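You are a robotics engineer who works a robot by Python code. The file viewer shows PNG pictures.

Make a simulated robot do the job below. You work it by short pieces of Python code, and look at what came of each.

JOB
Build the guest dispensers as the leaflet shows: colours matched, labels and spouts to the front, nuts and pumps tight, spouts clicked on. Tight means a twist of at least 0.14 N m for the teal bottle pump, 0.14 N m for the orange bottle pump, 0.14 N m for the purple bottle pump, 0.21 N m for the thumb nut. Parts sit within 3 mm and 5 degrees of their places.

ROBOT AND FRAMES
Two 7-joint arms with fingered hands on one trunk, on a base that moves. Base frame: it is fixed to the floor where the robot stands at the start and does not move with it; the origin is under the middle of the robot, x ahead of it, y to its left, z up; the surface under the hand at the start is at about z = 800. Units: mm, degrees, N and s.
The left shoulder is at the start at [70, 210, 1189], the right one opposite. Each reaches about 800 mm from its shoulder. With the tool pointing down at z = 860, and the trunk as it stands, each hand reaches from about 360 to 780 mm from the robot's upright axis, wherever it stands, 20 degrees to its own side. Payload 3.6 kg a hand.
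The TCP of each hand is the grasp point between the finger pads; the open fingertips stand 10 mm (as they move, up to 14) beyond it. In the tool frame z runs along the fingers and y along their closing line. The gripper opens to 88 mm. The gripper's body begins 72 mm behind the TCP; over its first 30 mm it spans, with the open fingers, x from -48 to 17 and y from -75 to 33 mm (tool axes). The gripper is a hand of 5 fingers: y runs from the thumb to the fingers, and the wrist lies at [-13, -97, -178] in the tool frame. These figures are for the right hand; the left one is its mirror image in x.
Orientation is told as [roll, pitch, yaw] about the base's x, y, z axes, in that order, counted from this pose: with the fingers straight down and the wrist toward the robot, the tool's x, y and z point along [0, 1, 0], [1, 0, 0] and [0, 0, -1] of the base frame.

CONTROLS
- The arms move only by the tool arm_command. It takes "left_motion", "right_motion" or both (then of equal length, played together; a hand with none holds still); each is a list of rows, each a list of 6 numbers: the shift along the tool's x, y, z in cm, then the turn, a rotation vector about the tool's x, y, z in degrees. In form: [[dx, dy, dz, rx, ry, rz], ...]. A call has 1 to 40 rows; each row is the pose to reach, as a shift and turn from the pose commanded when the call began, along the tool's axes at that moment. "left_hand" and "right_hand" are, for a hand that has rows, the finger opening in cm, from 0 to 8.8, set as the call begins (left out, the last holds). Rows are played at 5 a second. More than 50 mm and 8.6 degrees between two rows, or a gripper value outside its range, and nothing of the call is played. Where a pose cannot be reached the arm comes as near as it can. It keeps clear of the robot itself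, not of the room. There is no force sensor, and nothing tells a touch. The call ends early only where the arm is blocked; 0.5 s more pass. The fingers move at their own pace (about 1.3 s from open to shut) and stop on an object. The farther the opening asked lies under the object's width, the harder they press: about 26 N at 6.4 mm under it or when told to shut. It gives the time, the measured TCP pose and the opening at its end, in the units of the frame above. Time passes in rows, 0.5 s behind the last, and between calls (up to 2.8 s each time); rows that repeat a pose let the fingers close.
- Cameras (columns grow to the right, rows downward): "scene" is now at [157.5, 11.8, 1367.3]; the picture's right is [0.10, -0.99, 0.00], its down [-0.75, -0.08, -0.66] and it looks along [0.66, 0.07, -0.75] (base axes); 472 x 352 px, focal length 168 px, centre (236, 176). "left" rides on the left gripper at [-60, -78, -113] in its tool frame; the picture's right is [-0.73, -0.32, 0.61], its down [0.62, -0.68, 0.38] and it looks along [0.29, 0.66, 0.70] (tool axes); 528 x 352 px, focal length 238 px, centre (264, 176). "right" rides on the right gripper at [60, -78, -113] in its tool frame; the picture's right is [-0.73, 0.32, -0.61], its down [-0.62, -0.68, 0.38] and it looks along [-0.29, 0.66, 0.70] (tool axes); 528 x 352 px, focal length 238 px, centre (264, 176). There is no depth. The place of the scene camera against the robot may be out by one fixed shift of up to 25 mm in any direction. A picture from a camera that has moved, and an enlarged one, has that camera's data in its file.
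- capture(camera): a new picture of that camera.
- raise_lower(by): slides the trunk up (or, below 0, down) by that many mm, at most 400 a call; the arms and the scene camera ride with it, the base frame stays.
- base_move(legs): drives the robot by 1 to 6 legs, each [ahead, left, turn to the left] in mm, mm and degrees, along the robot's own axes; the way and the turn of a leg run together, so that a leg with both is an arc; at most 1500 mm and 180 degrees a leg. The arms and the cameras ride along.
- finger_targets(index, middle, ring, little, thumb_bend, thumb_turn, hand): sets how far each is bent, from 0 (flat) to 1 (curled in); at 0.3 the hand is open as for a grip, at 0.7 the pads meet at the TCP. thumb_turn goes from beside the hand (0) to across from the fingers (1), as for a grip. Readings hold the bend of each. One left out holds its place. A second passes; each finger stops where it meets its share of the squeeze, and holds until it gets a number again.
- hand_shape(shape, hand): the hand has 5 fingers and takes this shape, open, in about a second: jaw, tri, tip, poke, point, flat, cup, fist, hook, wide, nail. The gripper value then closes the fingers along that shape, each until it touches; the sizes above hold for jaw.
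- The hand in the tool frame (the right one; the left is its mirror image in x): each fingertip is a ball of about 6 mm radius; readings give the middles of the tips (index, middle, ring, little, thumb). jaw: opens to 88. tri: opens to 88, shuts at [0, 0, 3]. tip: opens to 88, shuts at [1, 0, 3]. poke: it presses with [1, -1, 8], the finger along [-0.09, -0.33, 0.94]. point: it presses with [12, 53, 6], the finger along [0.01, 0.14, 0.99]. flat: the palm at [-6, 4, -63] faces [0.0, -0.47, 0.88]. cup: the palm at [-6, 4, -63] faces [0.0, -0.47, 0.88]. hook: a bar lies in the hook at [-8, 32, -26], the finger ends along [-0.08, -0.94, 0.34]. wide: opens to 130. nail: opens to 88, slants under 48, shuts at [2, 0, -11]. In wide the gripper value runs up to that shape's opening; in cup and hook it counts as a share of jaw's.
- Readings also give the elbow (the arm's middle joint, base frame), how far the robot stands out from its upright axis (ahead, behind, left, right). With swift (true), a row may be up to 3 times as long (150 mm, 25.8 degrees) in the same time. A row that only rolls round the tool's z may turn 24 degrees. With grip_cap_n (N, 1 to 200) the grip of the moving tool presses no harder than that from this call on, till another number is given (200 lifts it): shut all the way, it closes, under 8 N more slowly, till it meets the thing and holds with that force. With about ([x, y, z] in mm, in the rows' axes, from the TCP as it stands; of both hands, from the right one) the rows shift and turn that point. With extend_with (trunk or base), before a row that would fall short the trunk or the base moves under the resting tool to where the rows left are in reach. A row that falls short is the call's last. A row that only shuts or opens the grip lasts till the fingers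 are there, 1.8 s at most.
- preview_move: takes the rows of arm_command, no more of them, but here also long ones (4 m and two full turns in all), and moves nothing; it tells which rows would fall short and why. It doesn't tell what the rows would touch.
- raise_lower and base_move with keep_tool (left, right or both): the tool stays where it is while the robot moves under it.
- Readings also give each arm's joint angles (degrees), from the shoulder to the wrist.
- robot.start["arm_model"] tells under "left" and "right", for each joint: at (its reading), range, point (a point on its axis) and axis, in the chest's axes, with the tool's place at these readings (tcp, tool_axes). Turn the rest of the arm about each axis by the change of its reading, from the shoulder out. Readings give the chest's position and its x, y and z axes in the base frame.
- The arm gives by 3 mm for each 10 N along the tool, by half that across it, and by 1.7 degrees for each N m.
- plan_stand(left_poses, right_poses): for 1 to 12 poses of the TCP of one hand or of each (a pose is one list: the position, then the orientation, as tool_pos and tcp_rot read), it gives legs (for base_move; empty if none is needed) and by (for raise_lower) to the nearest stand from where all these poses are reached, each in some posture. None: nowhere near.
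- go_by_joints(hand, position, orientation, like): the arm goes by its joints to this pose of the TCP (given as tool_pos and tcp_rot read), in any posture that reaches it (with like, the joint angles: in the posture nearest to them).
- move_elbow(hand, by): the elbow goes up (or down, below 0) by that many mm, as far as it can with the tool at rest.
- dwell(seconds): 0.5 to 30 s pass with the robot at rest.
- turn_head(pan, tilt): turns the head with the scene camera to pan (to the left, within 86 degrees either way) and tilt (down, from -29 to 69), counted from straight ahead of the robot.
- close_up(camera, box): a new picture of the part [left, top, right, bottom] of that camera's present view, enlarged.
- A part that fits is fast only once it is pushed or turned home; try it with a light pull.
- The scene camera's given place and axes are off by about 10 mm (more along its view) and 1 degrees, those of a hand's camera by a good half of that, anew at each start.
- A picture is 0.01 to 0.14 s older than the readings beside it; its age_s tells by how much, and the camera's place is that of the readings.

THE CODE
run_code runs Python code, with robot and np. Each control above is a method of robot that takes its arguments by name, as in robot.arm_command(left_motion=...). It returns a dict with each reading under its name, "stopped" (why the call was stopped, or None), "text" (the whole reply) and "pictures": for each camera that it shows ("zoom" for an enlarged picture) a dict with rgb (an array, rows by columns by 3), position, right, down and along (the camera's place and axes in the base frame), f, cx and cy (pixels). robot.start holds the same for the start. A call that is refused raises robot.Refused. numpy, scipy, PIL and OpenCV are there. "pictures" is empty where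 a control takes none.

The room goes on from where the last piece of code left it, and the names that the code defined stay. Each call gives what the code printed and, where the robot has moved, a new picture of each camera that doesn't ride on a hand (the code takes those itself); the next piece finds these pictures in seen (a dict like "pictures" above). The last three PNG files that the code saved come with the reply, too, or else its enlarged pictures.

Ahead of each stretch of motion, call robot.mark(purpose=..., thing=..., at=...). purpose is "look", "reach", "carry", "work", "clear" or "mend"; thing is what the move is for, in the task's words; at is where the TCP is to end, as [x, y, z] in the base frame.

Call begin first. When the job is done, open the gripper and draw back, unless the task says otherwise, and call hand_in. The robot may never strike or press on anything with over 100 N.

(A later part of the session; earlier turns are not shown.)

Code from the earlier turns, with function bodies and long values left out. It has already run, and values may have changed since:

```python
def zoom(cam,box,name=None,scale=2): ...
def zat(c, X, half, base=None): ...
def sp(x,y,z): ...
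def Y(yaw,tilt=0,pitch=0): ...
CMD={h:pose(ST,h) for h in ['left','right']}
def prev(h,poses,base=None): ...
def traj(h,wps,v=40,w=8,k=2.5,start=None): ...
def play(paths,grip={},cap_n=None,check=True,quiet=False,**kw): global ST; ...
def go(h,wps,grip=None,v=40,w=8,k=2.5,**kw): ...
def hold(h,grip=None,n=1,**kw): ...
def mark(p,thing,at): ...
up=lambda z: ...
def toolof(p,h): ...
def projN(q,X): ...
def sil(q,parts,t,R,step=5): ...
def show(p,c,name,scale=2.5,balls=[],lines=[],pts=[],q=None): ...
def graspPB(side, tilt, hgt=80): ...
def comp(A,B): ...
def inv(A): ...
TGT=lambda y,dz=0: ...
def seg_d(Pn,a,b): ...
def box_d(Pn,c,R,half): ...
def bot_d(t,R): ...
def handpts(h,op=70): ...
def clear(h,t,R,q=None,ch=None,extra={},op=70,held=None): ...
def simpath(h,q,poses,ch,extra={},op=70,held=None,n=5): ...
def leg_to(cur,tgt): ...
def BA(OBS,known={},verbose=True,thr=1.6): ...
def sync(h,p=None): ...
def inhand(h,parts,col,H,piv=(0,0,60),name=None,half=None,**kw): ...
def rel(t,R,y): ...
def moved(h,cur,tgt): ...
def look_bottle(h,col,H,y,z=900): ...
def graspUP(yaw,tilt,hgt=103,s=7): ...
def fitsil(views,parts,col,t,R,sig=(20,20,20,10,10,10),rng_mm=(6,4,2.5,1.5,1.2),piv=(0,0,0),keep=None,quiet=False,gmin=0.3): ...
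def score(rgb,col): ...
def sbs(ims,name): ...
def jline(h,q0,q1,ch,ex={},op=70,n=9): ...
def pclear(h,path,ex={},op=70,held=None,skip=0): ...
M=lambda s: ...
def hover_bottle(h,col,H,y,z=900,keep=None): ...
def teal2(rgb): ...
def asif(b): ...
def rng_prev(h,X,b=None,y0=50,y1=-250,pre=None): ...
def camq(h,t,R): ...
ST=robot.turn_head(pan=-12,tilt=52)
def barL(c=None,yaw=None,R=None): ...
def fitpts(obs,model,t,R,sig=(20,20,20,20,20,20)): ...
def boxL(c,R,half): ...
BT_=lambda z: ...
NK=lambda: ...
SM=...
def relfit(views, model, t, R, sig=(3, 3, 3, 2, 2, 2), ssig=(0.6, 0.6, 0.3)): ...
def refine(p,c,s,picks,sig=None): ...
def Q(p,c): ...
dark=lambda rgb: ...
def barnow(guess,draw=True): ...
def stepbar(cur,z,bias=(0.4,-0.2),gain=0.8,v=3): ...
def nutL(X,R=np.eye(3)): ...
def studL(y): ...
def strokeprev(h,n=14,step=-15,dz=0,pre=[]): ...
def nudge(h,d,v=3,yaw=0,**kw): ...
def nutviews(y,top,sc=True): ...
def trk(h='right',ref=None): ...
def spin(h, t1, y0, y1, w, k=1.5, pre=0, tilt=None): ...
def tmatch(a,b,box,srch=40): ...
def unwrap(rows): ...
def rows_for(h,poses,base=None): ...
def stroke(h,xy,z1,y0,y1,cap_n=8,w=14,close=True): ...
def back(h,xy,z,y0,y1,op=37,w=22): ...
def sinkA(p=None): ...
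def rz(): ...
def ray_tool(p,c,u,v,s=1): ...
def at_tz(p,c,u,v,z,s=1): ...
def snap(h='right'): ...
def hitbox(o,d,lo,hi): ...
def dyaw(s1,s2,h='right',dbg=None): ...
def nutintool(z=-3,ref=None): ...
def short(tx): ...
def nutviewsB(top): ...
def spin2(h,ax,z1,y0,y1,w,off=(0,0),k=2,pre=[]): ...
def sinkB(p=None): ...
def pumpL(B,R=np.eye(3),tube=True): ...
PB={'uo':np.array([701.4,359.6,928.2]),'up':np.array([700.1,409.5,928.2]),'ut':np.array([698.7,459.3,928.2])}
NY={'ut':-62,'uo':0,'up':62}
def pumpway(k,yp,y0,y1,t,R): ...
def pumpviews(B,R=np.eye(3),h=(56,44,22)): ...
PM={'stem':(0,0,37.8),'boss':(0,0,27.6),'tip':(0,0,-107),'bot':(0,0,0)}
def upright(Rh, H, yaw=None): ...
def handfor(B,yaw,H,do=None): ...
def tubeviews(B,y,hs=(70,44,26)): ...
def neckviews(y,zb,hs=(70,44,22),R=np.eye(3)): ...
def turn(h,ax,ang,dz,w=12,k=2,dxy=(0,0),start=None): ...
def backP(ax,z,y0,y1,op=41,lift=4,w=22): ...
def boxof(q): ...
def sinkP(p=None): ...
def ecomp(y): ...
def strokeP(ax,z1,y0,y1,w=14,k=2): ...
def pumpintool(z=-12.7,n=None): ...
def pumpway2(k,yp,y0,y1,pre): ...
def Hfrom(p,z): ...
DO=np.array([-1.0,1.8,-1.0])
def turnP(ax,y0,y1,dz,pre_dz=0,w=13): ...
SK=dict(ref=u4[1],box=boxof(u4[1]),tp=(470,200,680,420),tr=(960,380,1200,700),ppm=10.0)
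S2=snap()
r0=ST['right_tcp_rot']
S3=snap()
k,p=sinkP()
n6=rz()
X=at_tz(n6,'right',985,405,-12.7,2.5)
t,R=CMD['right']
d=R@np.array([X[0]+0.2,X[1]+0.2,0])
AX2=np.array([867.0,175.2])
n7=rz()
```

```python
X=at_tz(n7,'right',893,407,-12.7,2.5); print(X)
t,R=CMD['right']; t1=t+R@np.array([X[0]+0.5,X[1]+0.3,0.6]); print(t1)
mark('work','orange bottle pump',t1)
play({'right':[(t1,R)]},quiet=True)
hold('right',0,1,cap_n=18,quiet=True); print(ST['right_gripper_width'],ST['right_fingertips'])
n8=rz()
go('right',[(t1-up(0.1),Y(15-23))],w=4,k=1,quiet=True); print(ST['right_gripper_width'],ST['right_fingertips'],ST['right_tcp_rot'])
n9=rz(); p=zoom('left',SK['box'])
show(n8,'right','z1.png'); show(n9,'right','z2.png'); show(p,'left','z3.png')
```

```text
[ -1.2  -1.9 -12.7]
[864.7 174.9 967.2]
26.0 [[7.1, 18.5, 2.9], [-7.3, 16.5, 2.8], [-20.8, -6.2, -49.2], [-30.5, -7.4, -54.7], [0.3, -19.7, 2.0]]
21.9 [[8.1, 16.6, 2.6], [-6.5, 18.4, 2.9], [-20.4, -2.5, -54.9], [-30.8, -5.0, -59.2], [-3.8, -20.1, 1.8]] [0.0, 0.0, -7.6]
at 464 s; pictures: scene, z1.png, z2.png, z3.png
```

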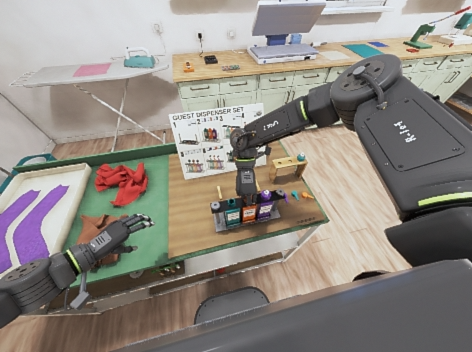

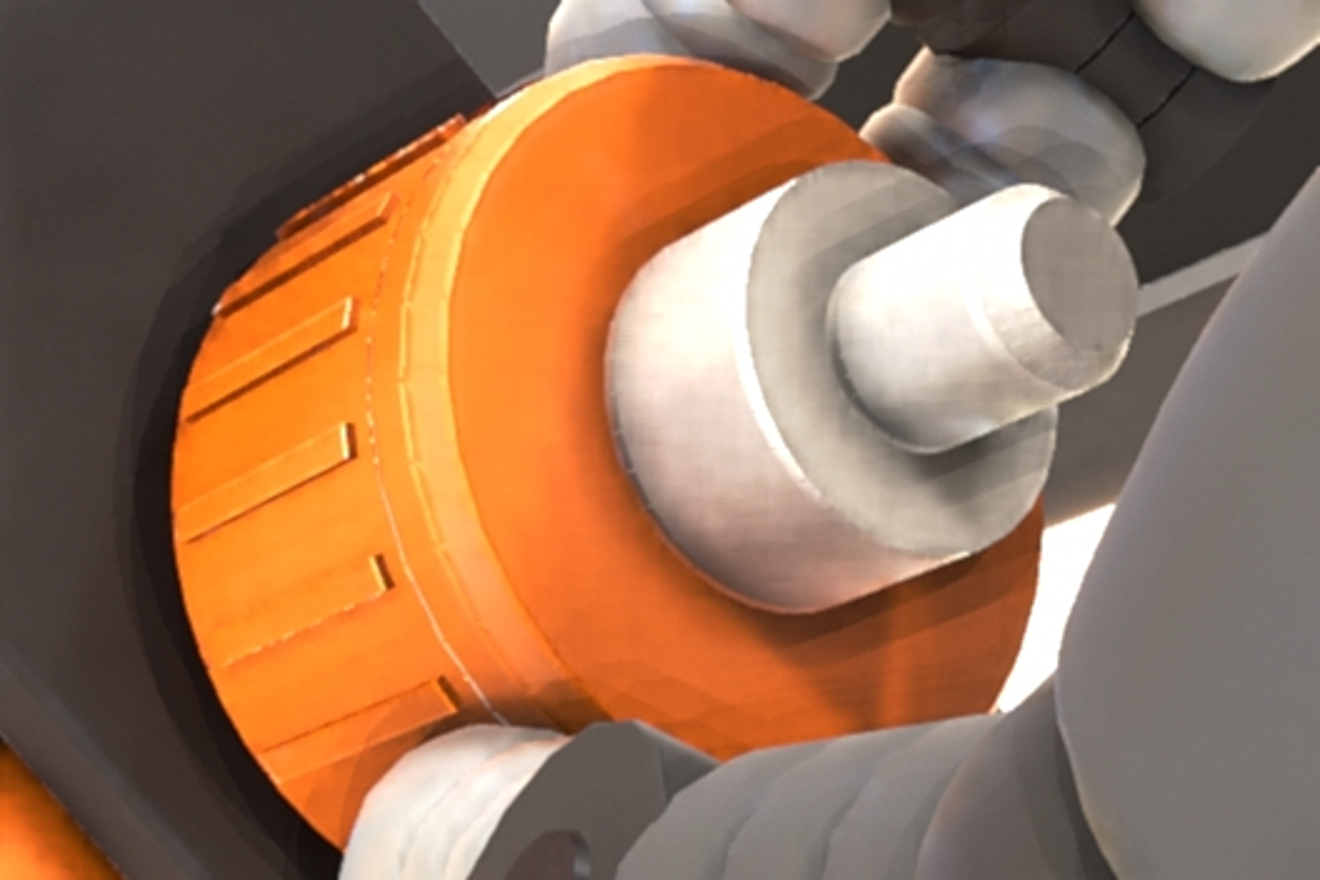

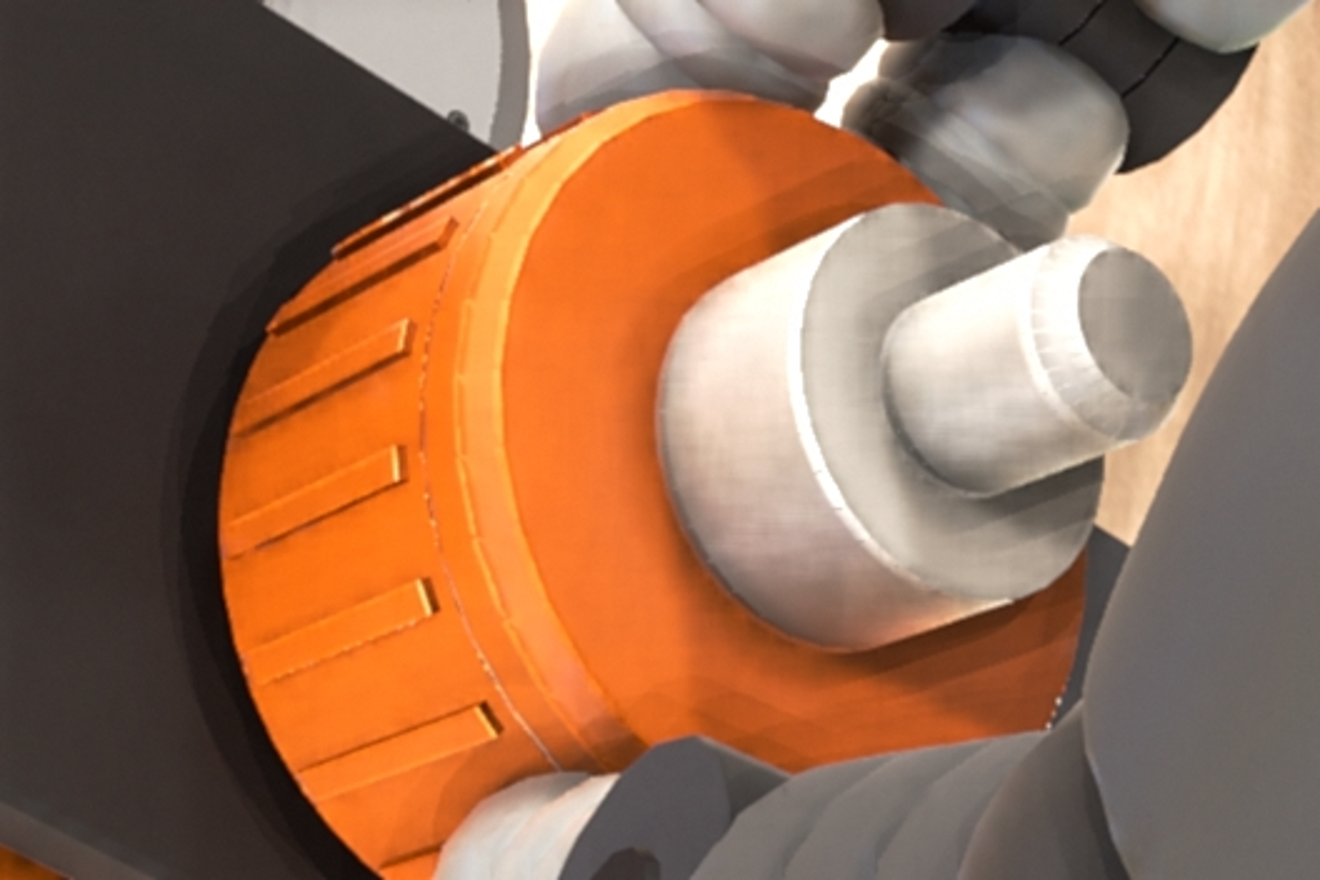

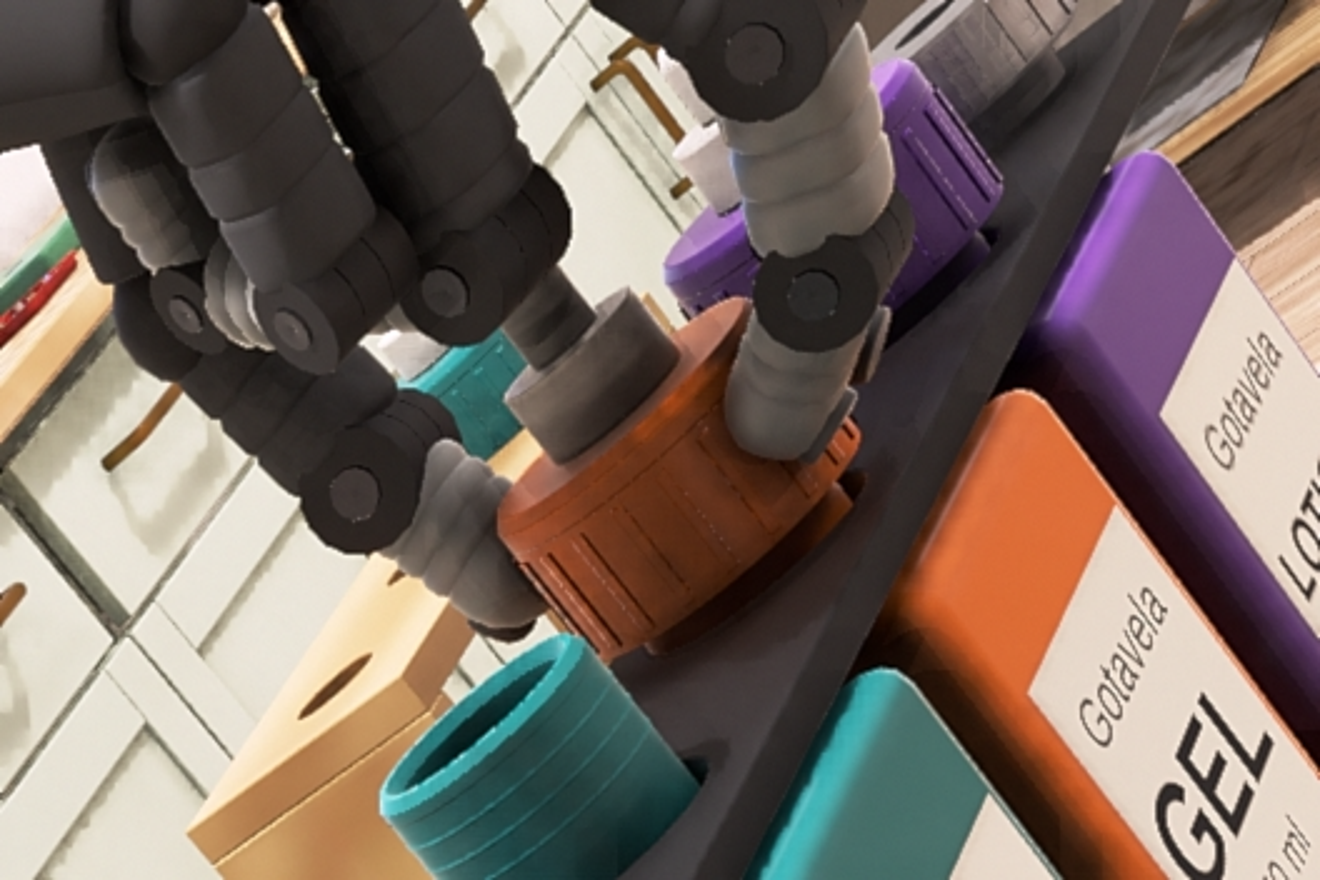

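```python
S2=snap(); r0=ST['right_tcp_rot']
mark('clear','orange bottle pump',ST['right_tool_pos'])
hold('right',46,2,quiet=True); S3=snap(); x=dyaw(S2,S3); print(r0,ST['right_tcp_rot'],ST['right_tool_pos'])
k,p=sinkP(); n6=rz()
show(n6,'right','z1.png'); show(p,'left','z2.png')
print(PB, NY, DO)
```

```text
n [70  0 12 63] inl 0.70 shift [0.19, -0.18, -0.32] turn [0.16, -0.03, -0.414] sd 0.004 -> 0.24 N m
[0.0, 0.0, -7.6] [0.2, 0.0, -8.1] [865.8, 173.7, 968.1]
sunk 5.58 mm, side -0.33 ref [ -4.5 -10.7] scores 0.51 0.96
{'uo': array([701.4, 359.6, 928.2]), 'up': array([700.1, 409.5, 928.2]), 'ut': array([698.7, 459.3, 928.2])} {'ut': -62, 'uo': 0, 'up': 62} [-1.   1.8 -1. ]
at 466 s; pictures: scene, z1.png, z2.png
```

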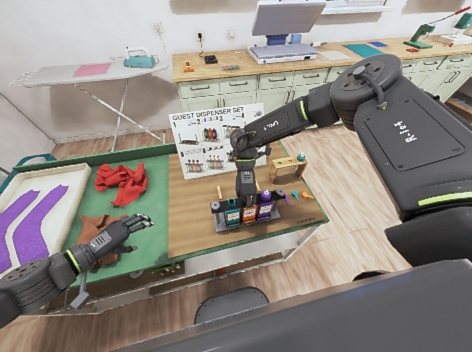

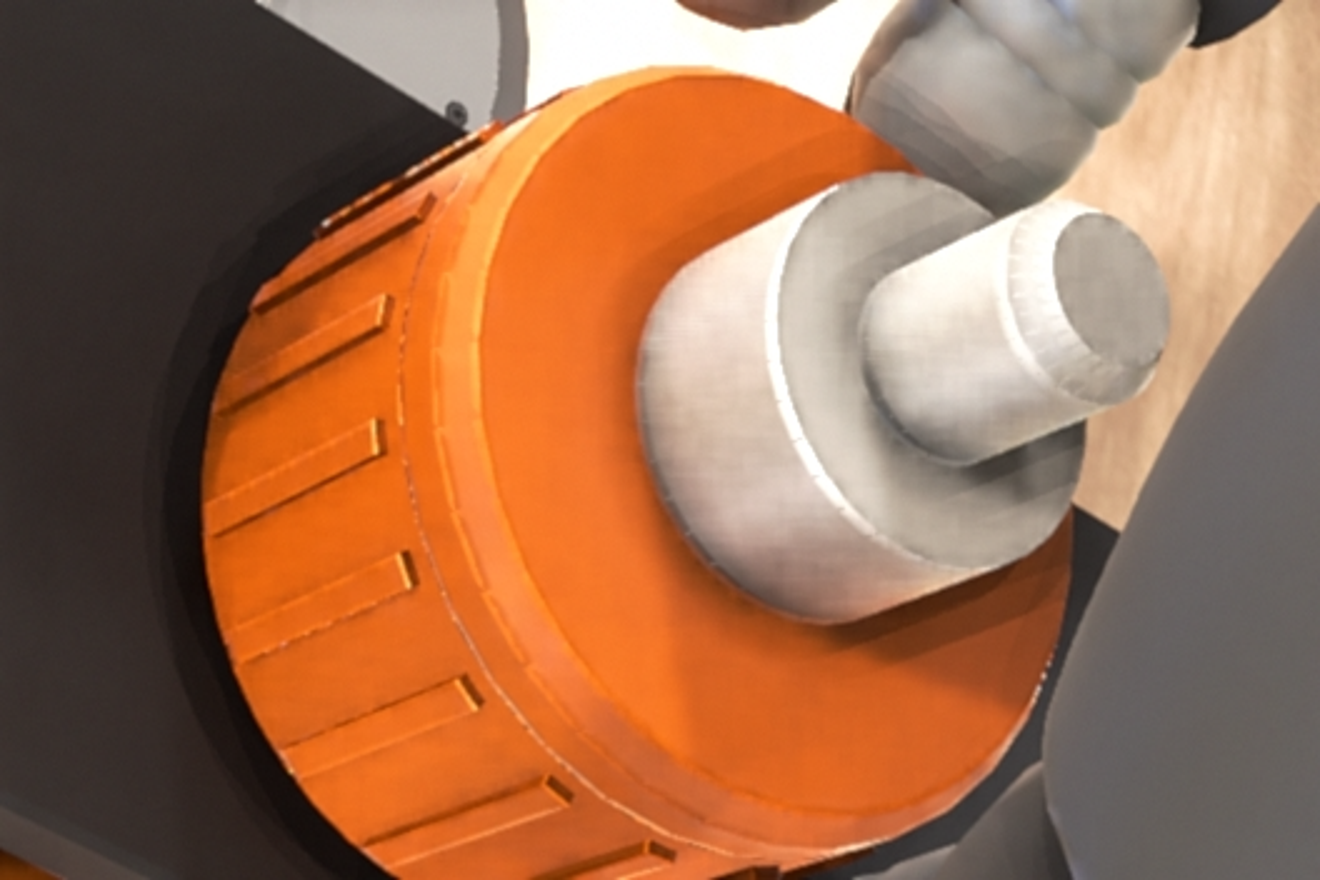

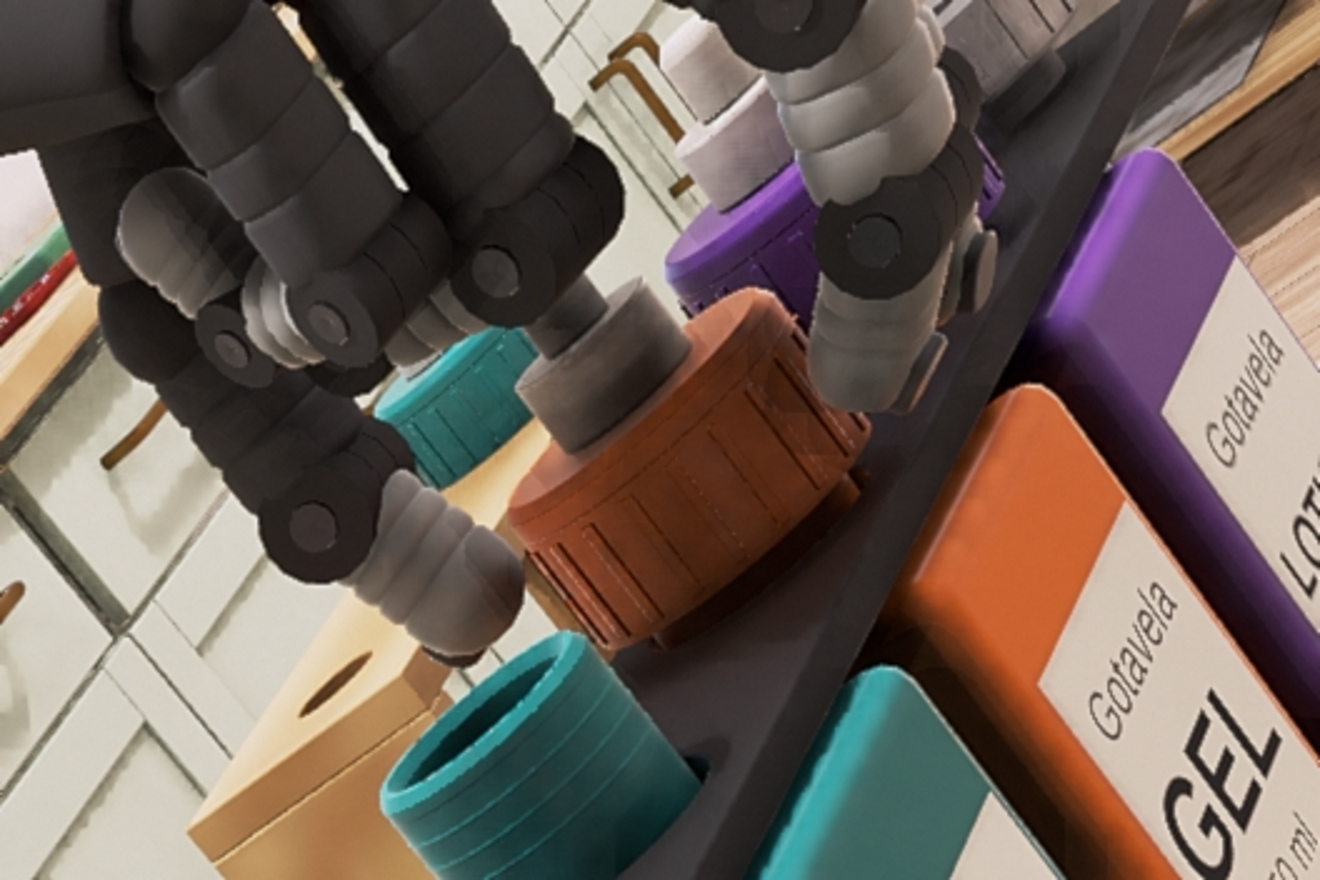

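```python
t=CMD['right'][0]; G=PB['ut']+up(14.7)
a=t+up(46); b=G+up(70)+np.array([-1,1.8,0])
pre=[(t+up(20),Y(-8+2),20),(a,Y(6),20),(a+(b-a)*0.3+up(15),Y(60)),(a+(b-a)*0.7+up(15),Y(120)),(b,Y(168)),(G+up(26)+DO,Y(178),20)]
print(short(prev('right',pumpway2('ut',178,230,-68,pre))))
pa=traj('right',pre,40,8,2.5); print(len(pa), short(prev('right',pa)))
print(robot.preview_move(right_motion=rows_for('right',pa))['text'][:600])
```

```text
ok
28 ok
every row is in reach
right fingertips at the last pose, as now bent (base frame): [[669.0, 453.0, 967.0], [670.0, 468.0, 967.0], [705.0, 480.0, 1017.0], [706.0, 490.0, 1023.0], [728.0, 458.0, 968.0]]
at 466 s; pictures: scene
```

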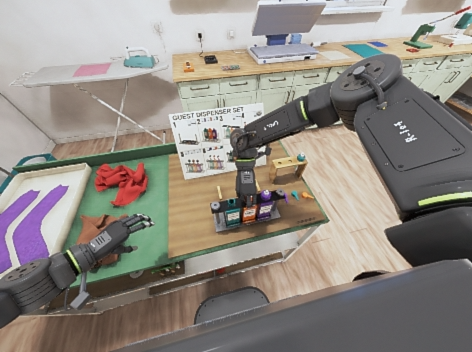

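```python
mark('reach','teal bottle pump',G)
r=play({'right':pa},{'right':48},quiet=True); print(r['stopped'],ST['right_tool_pos'],ST['right_tcp_rot'])
v=pumpviews(PB['ut'])
```

```text
None [696.8, 459.6, 969.9] [-0.3, 0.2, 178.0]
at 472 s; pictures: scene, z1.png, z2.png, z3.png
```

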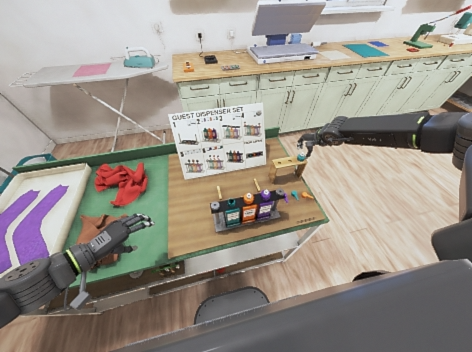

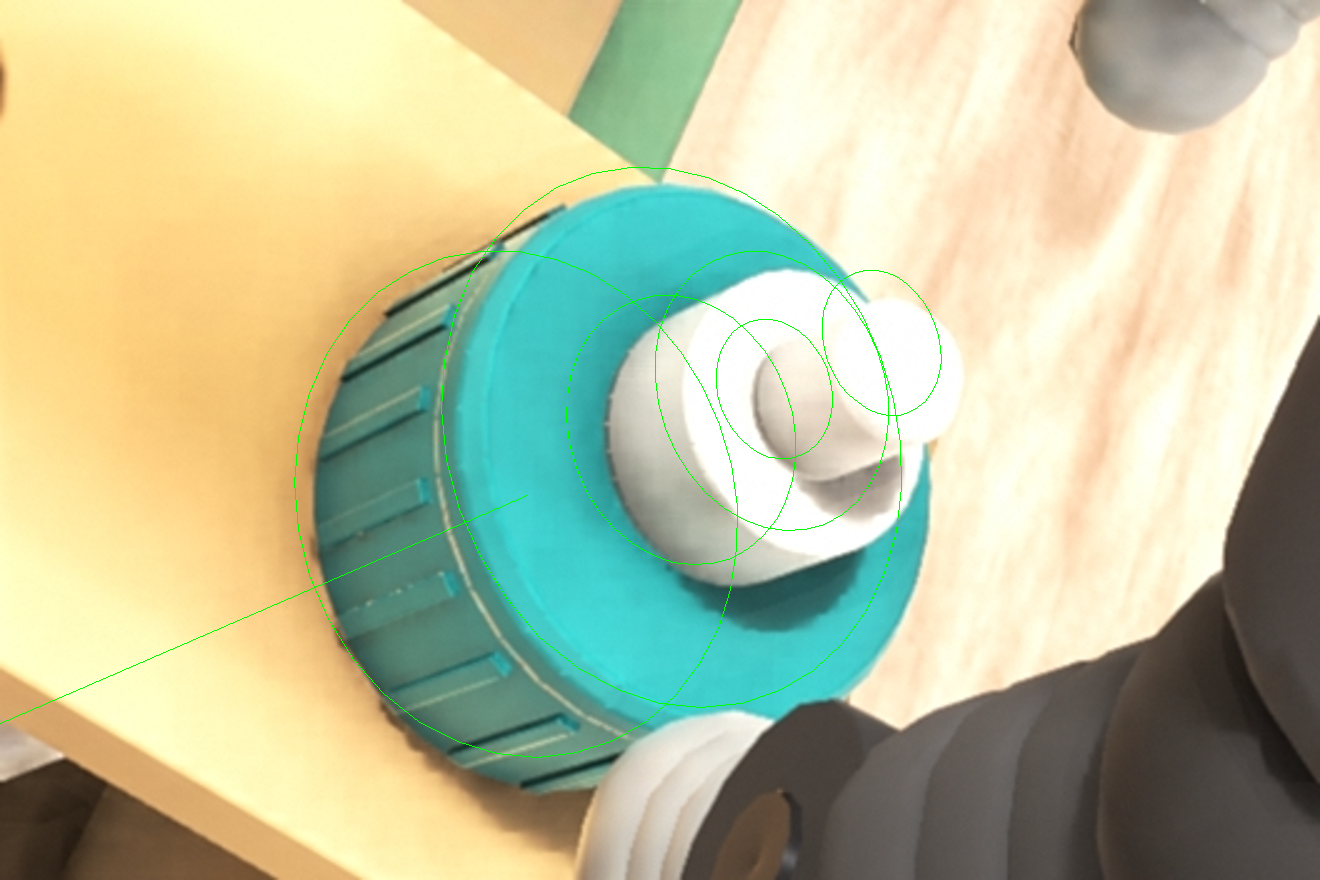

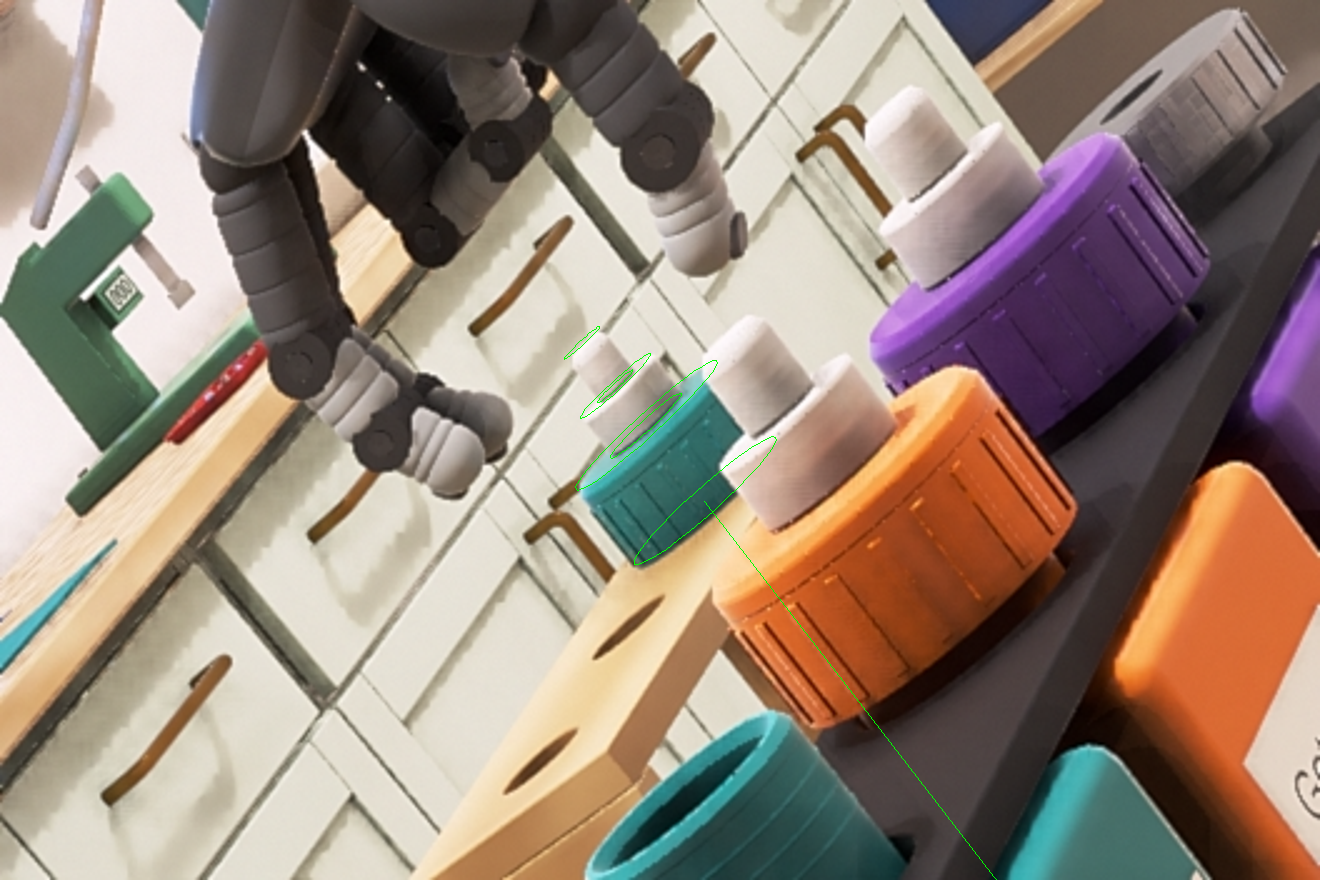

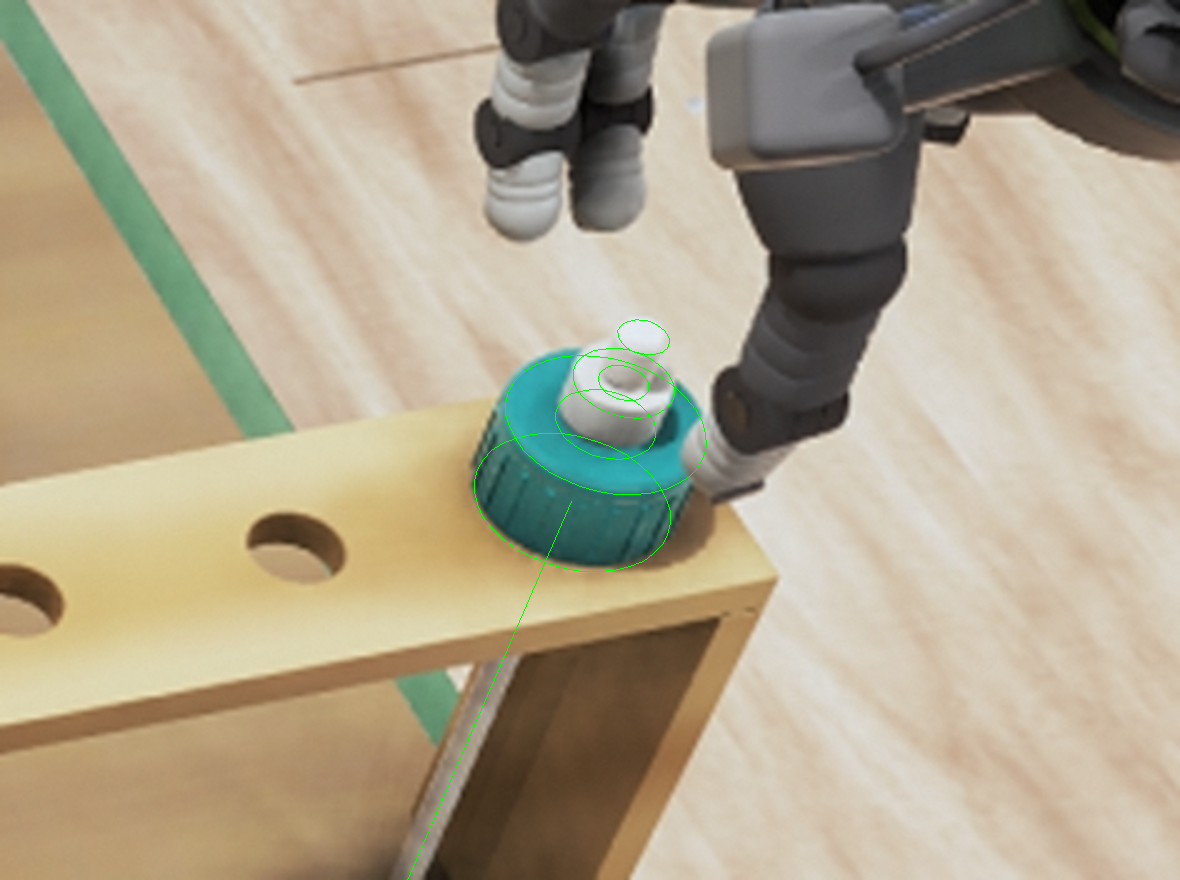

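```python
X=at_tz(v[0],'right',803,413,14.0,2.5); print(X)
t,R=CMD['right']; t1=t+R@np.array([X[0]+0.2,X[1]+0.3,0]); t1[2]=t[2]-26.3; print(t1)
go('right',[(np.r_[t1[:2],t[2]-10],R),(t1,R)],v=8,k=1.5,quiet=True); print(ST['right_tool_pos'])
n=rz(); show(n,'right','z1.png'); b=zat('left',PB['ut']+up(15),30); show(b,'left','z2.png')
```

```text
[-1.4 -1.4 14. ]
[698.8 462.2 941.6]
[699.2, 461.0, 943.4]
at 474 s; pictures: scene, z1.png, z2.png
```

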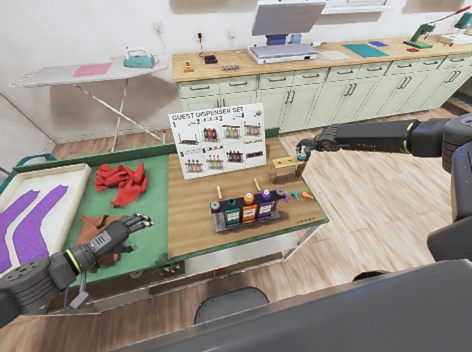

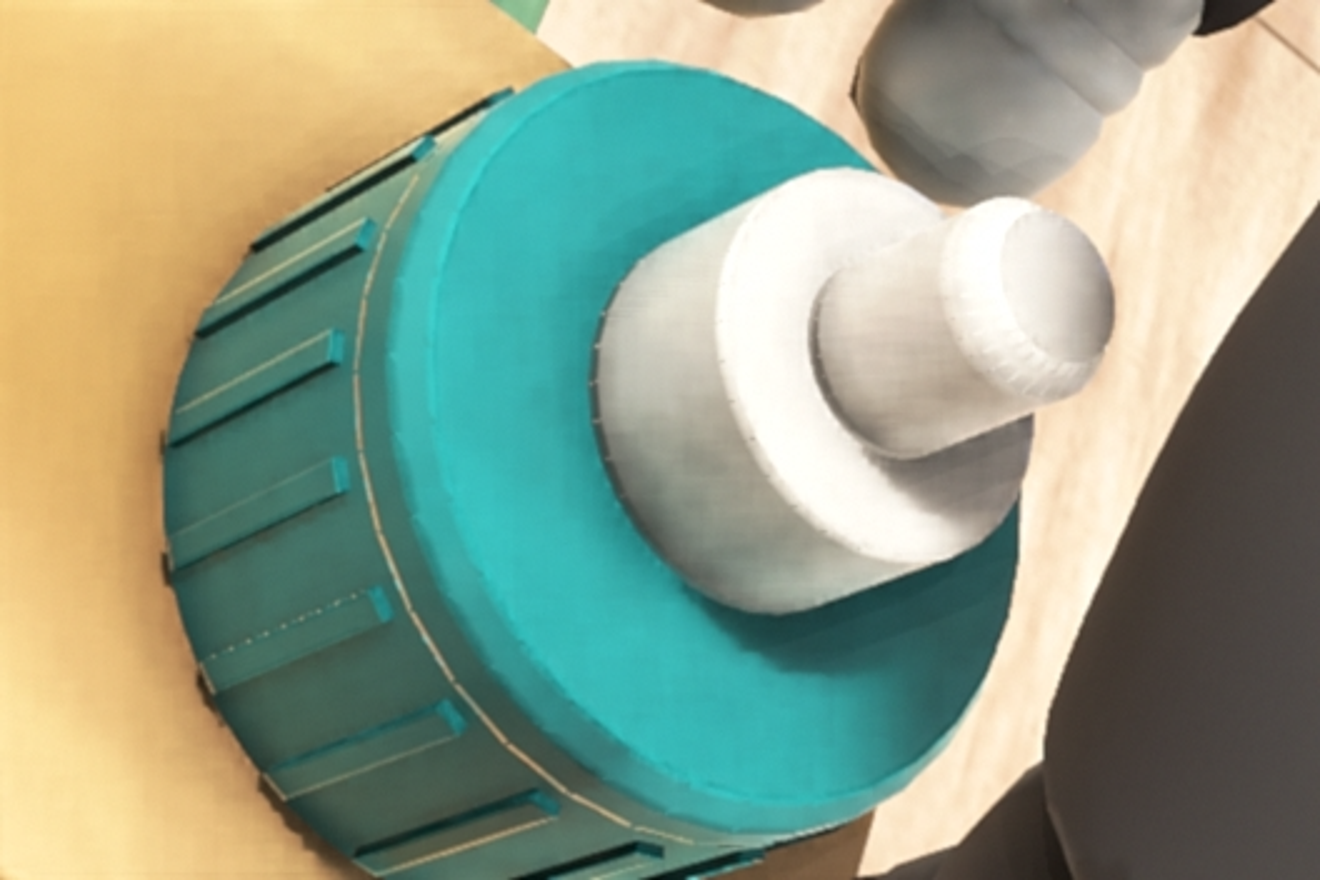

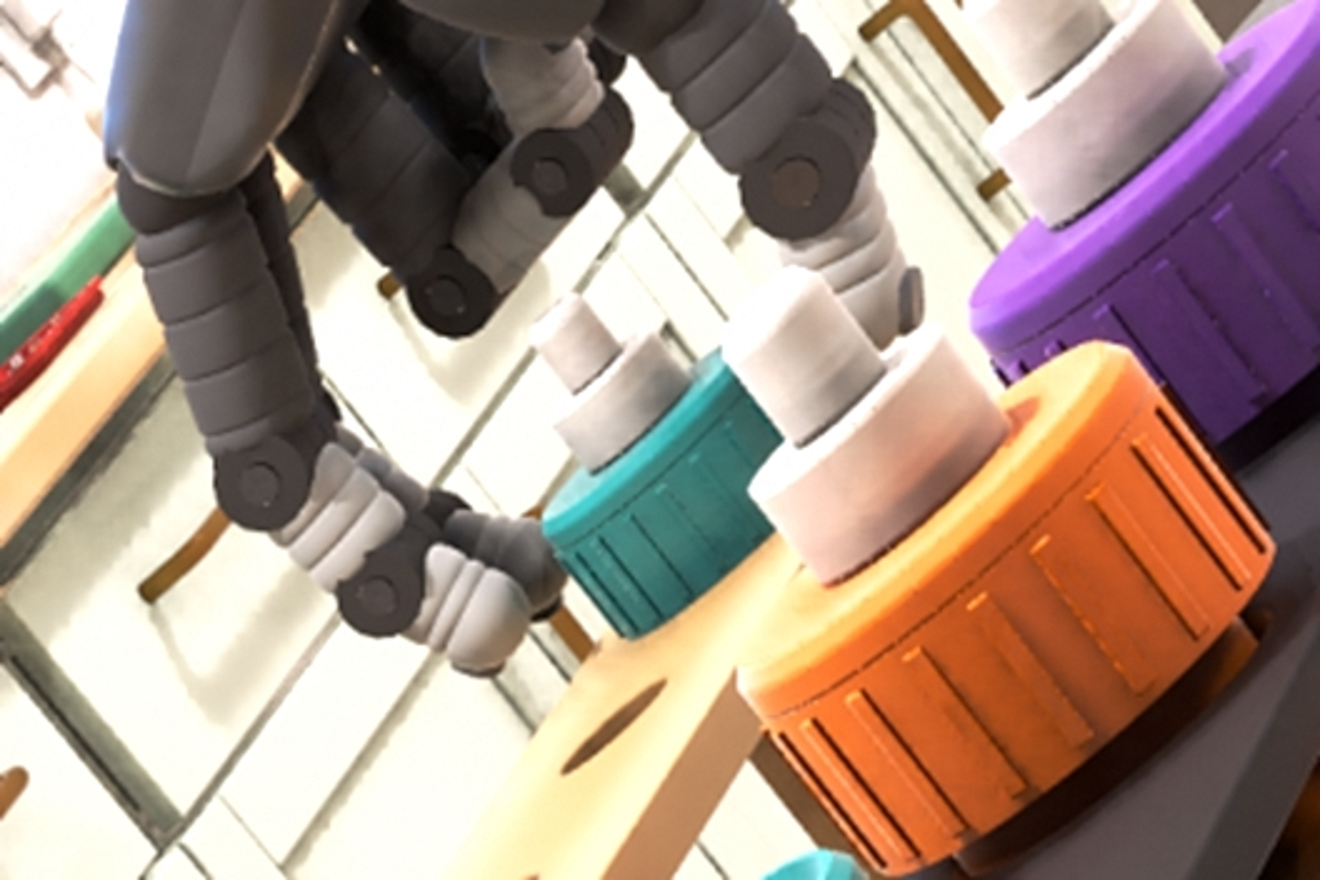

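```python
t,R=CMD['right']
hold('right',0,2,cap_n=8,quiet=True); print(ST['right_gripper_width'],ST['right_fingertips'])
mark('carry','teal bottle pump',sp(0,-62,975))
go('right',[(t+up(18),R)],v=8,k=1.5,quiet=True); print(ST['right_tool_pos'],ST['right_tcp_rot'])
H=Hfrom((-1,-1.6,16.5),(0.037,0.036,-1))
n=rz(); T=toolof(n,'right'); O=comp(T,H)
v=pumpviews(O[0],O[1],h=(60,50,36))
print(PM)
```

```text
26.9 [[8.4, 19.1, 2.8], [-7.0, 17.7, 3.0], [-20.9, -6.5, -50.0], [-29.8, -6.1, -53.5], [0.1, -20.4, 1.3]]
[699.4, 460.8, 961.1] [-0.3, 0.2, 178.0]
{'stem': (0, 0, 37.8), 'boss': (0, 0, 27.6), 'tip': (0, 0, -107), 'bot': (0, 0, 0), 'end': (0, 0, -21.5)}
at 477 s; pictures: scene, z1.png, z2.png, z3.png
```

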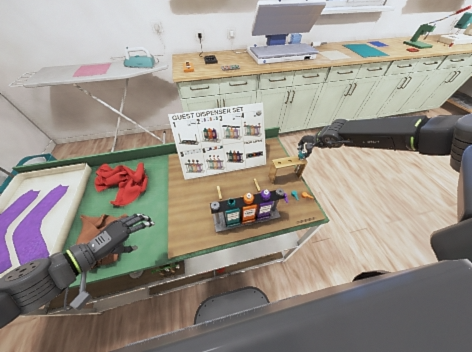

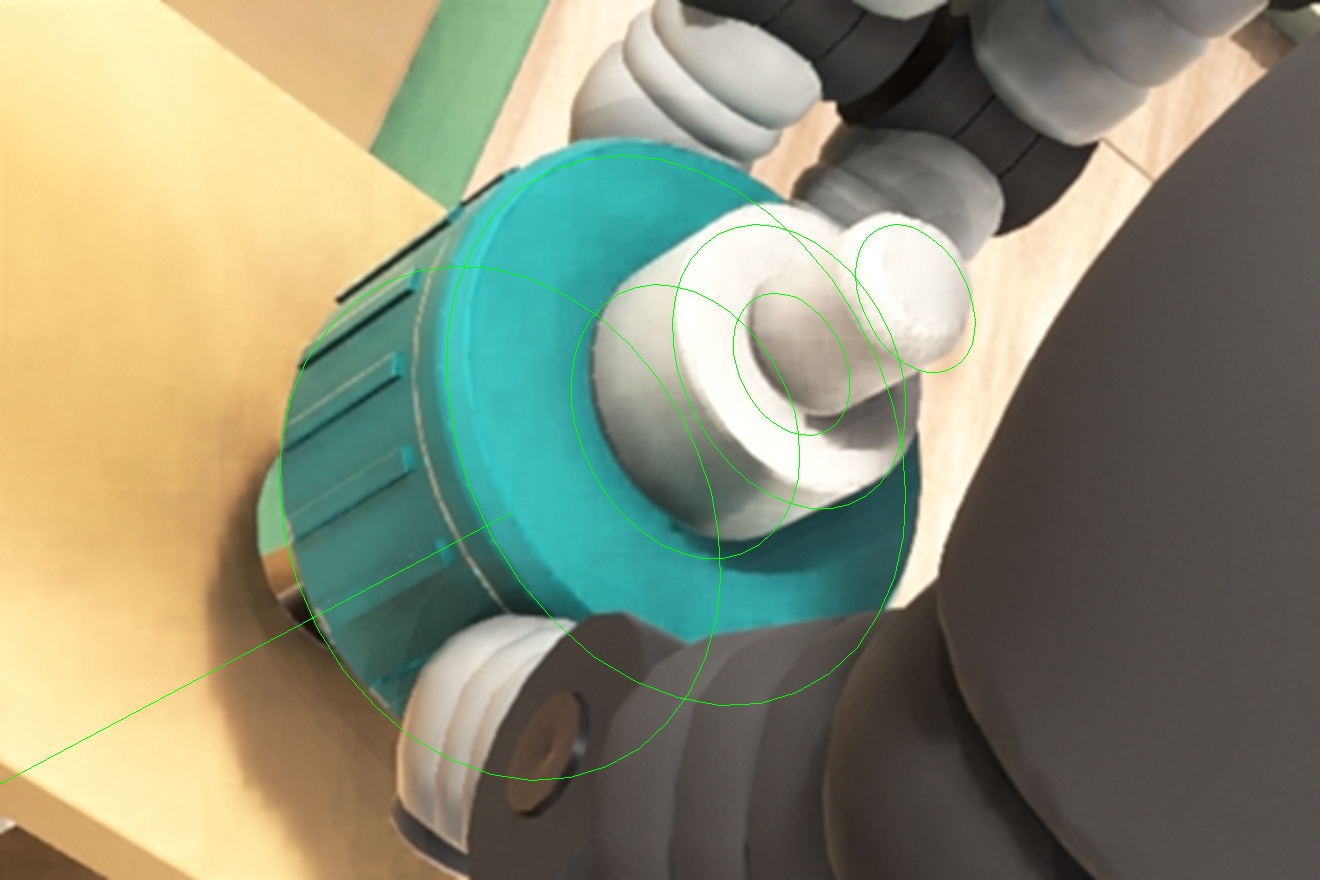

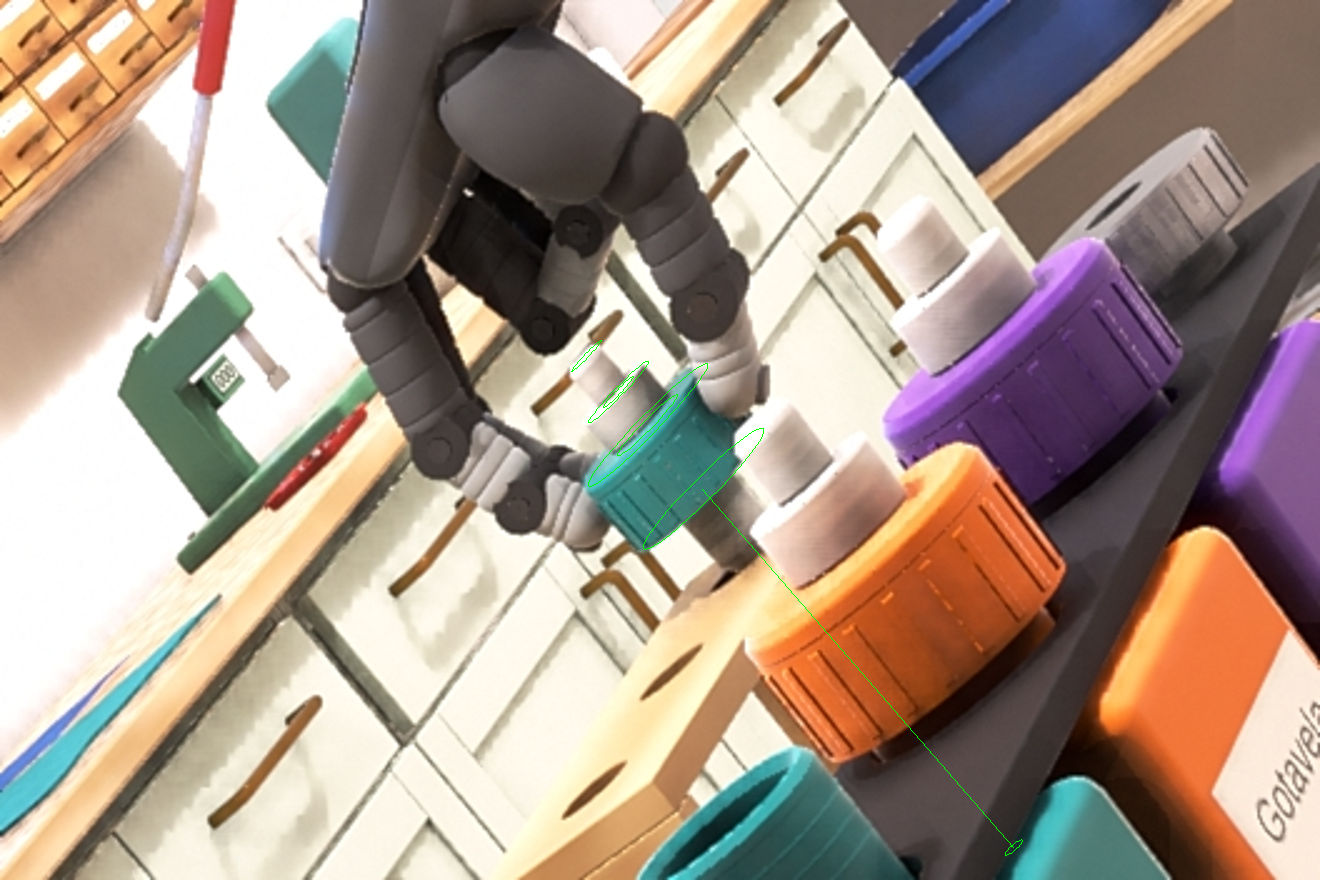

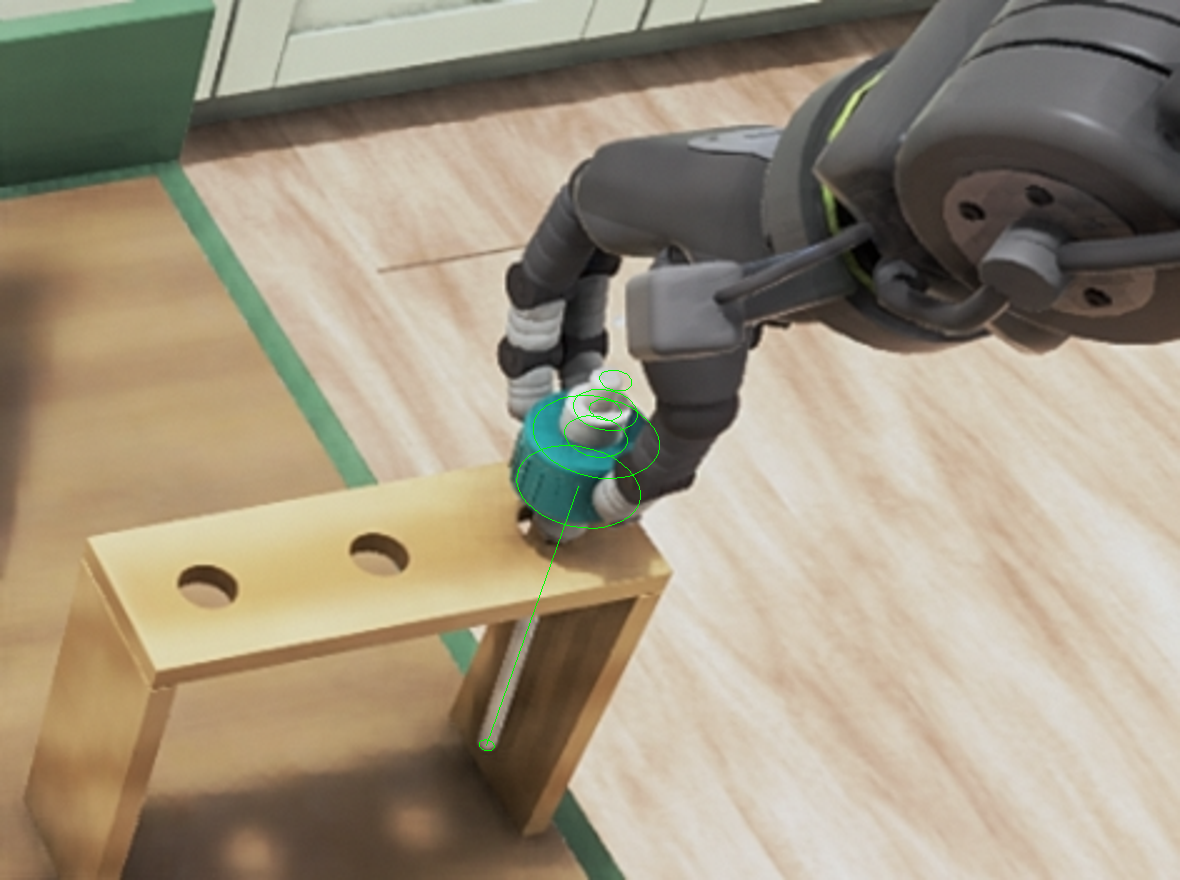

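```python
H=Hfrom((-1,-0.8,16.5),(0.037,0.03,-1))
Bc=comp((CMD['right'][0]-DO,CMD['right'][1]),H)[0]; print(Bc)
B0=np.r_[Bc[:2],0]; N=sp(0,-62,0)
wps=[handfor(B0+up(975),178,H)+(15,),handfor(B0+up(1040),178,H)+(25,),handfor(B0+up(1075),178,H)+(35,),handfor(np.array([730,380,1103.]),188,H),handfor(np.array([815,170,1105.]),218,H),handfor(N+up(1096)+[-8,4,0],229,H)+(25,),handfor(N+up(1086),230,H)+(10,)]
pa=traj('right',wps,40,8,2.5); print(len(pa),short(prev('right',pa)))
full=[(w[0],w[1]) for w in wps]+[handfor(N+up(z),230,H) for z in (1040,1000,960)]+[(N+up(972),Y(a)) for a in np.linspace(230,-68,11)[1:]]+[(N+up(968),Y(a)) for a in np.linspace(-68,230,9)[1:]]
print(short(prev('right',full)))
```

```text
[700.6 461.4 944.1]
21 ok
ok
at 477 s; pictures: scene
```

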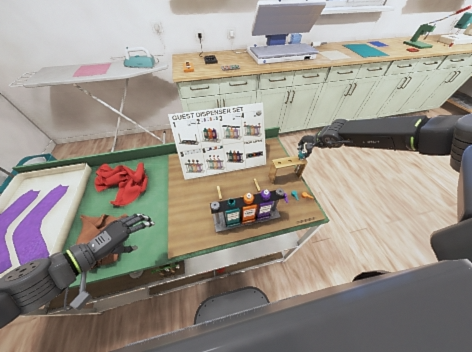

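```python
r=play({'right':pa},quiet=True); print(r['stopped'],ST['right_tool_pos'],ST['right_tcp_rot'],ST['right_gripper_width'],ST['right_fingertips'])
v=tubeviews(N+up(1086),-62)
print(SM.keys())
```

```text
None [869.2, 112.7, 1102.3] [1.8, -1.6, -130.3] 25.3 [[8.4, 17.8, 4.6], [-6.1, 16.9, 2.4], [-21.2, -3.2, -54.8], [-30.5, -5.4, -60.8], [0.1, -20.4, 1.3]]
dict_keys(['PL', 'PR', 'cFL', 'cFR', 'cBL', 'cBR', 'sL', 'sR', 'n-62', 'n0', 'n62', 'b-62', 'b0', 'b62'])
at 482 s; pictures: scene, z1.png, z2.png, z3.png
```

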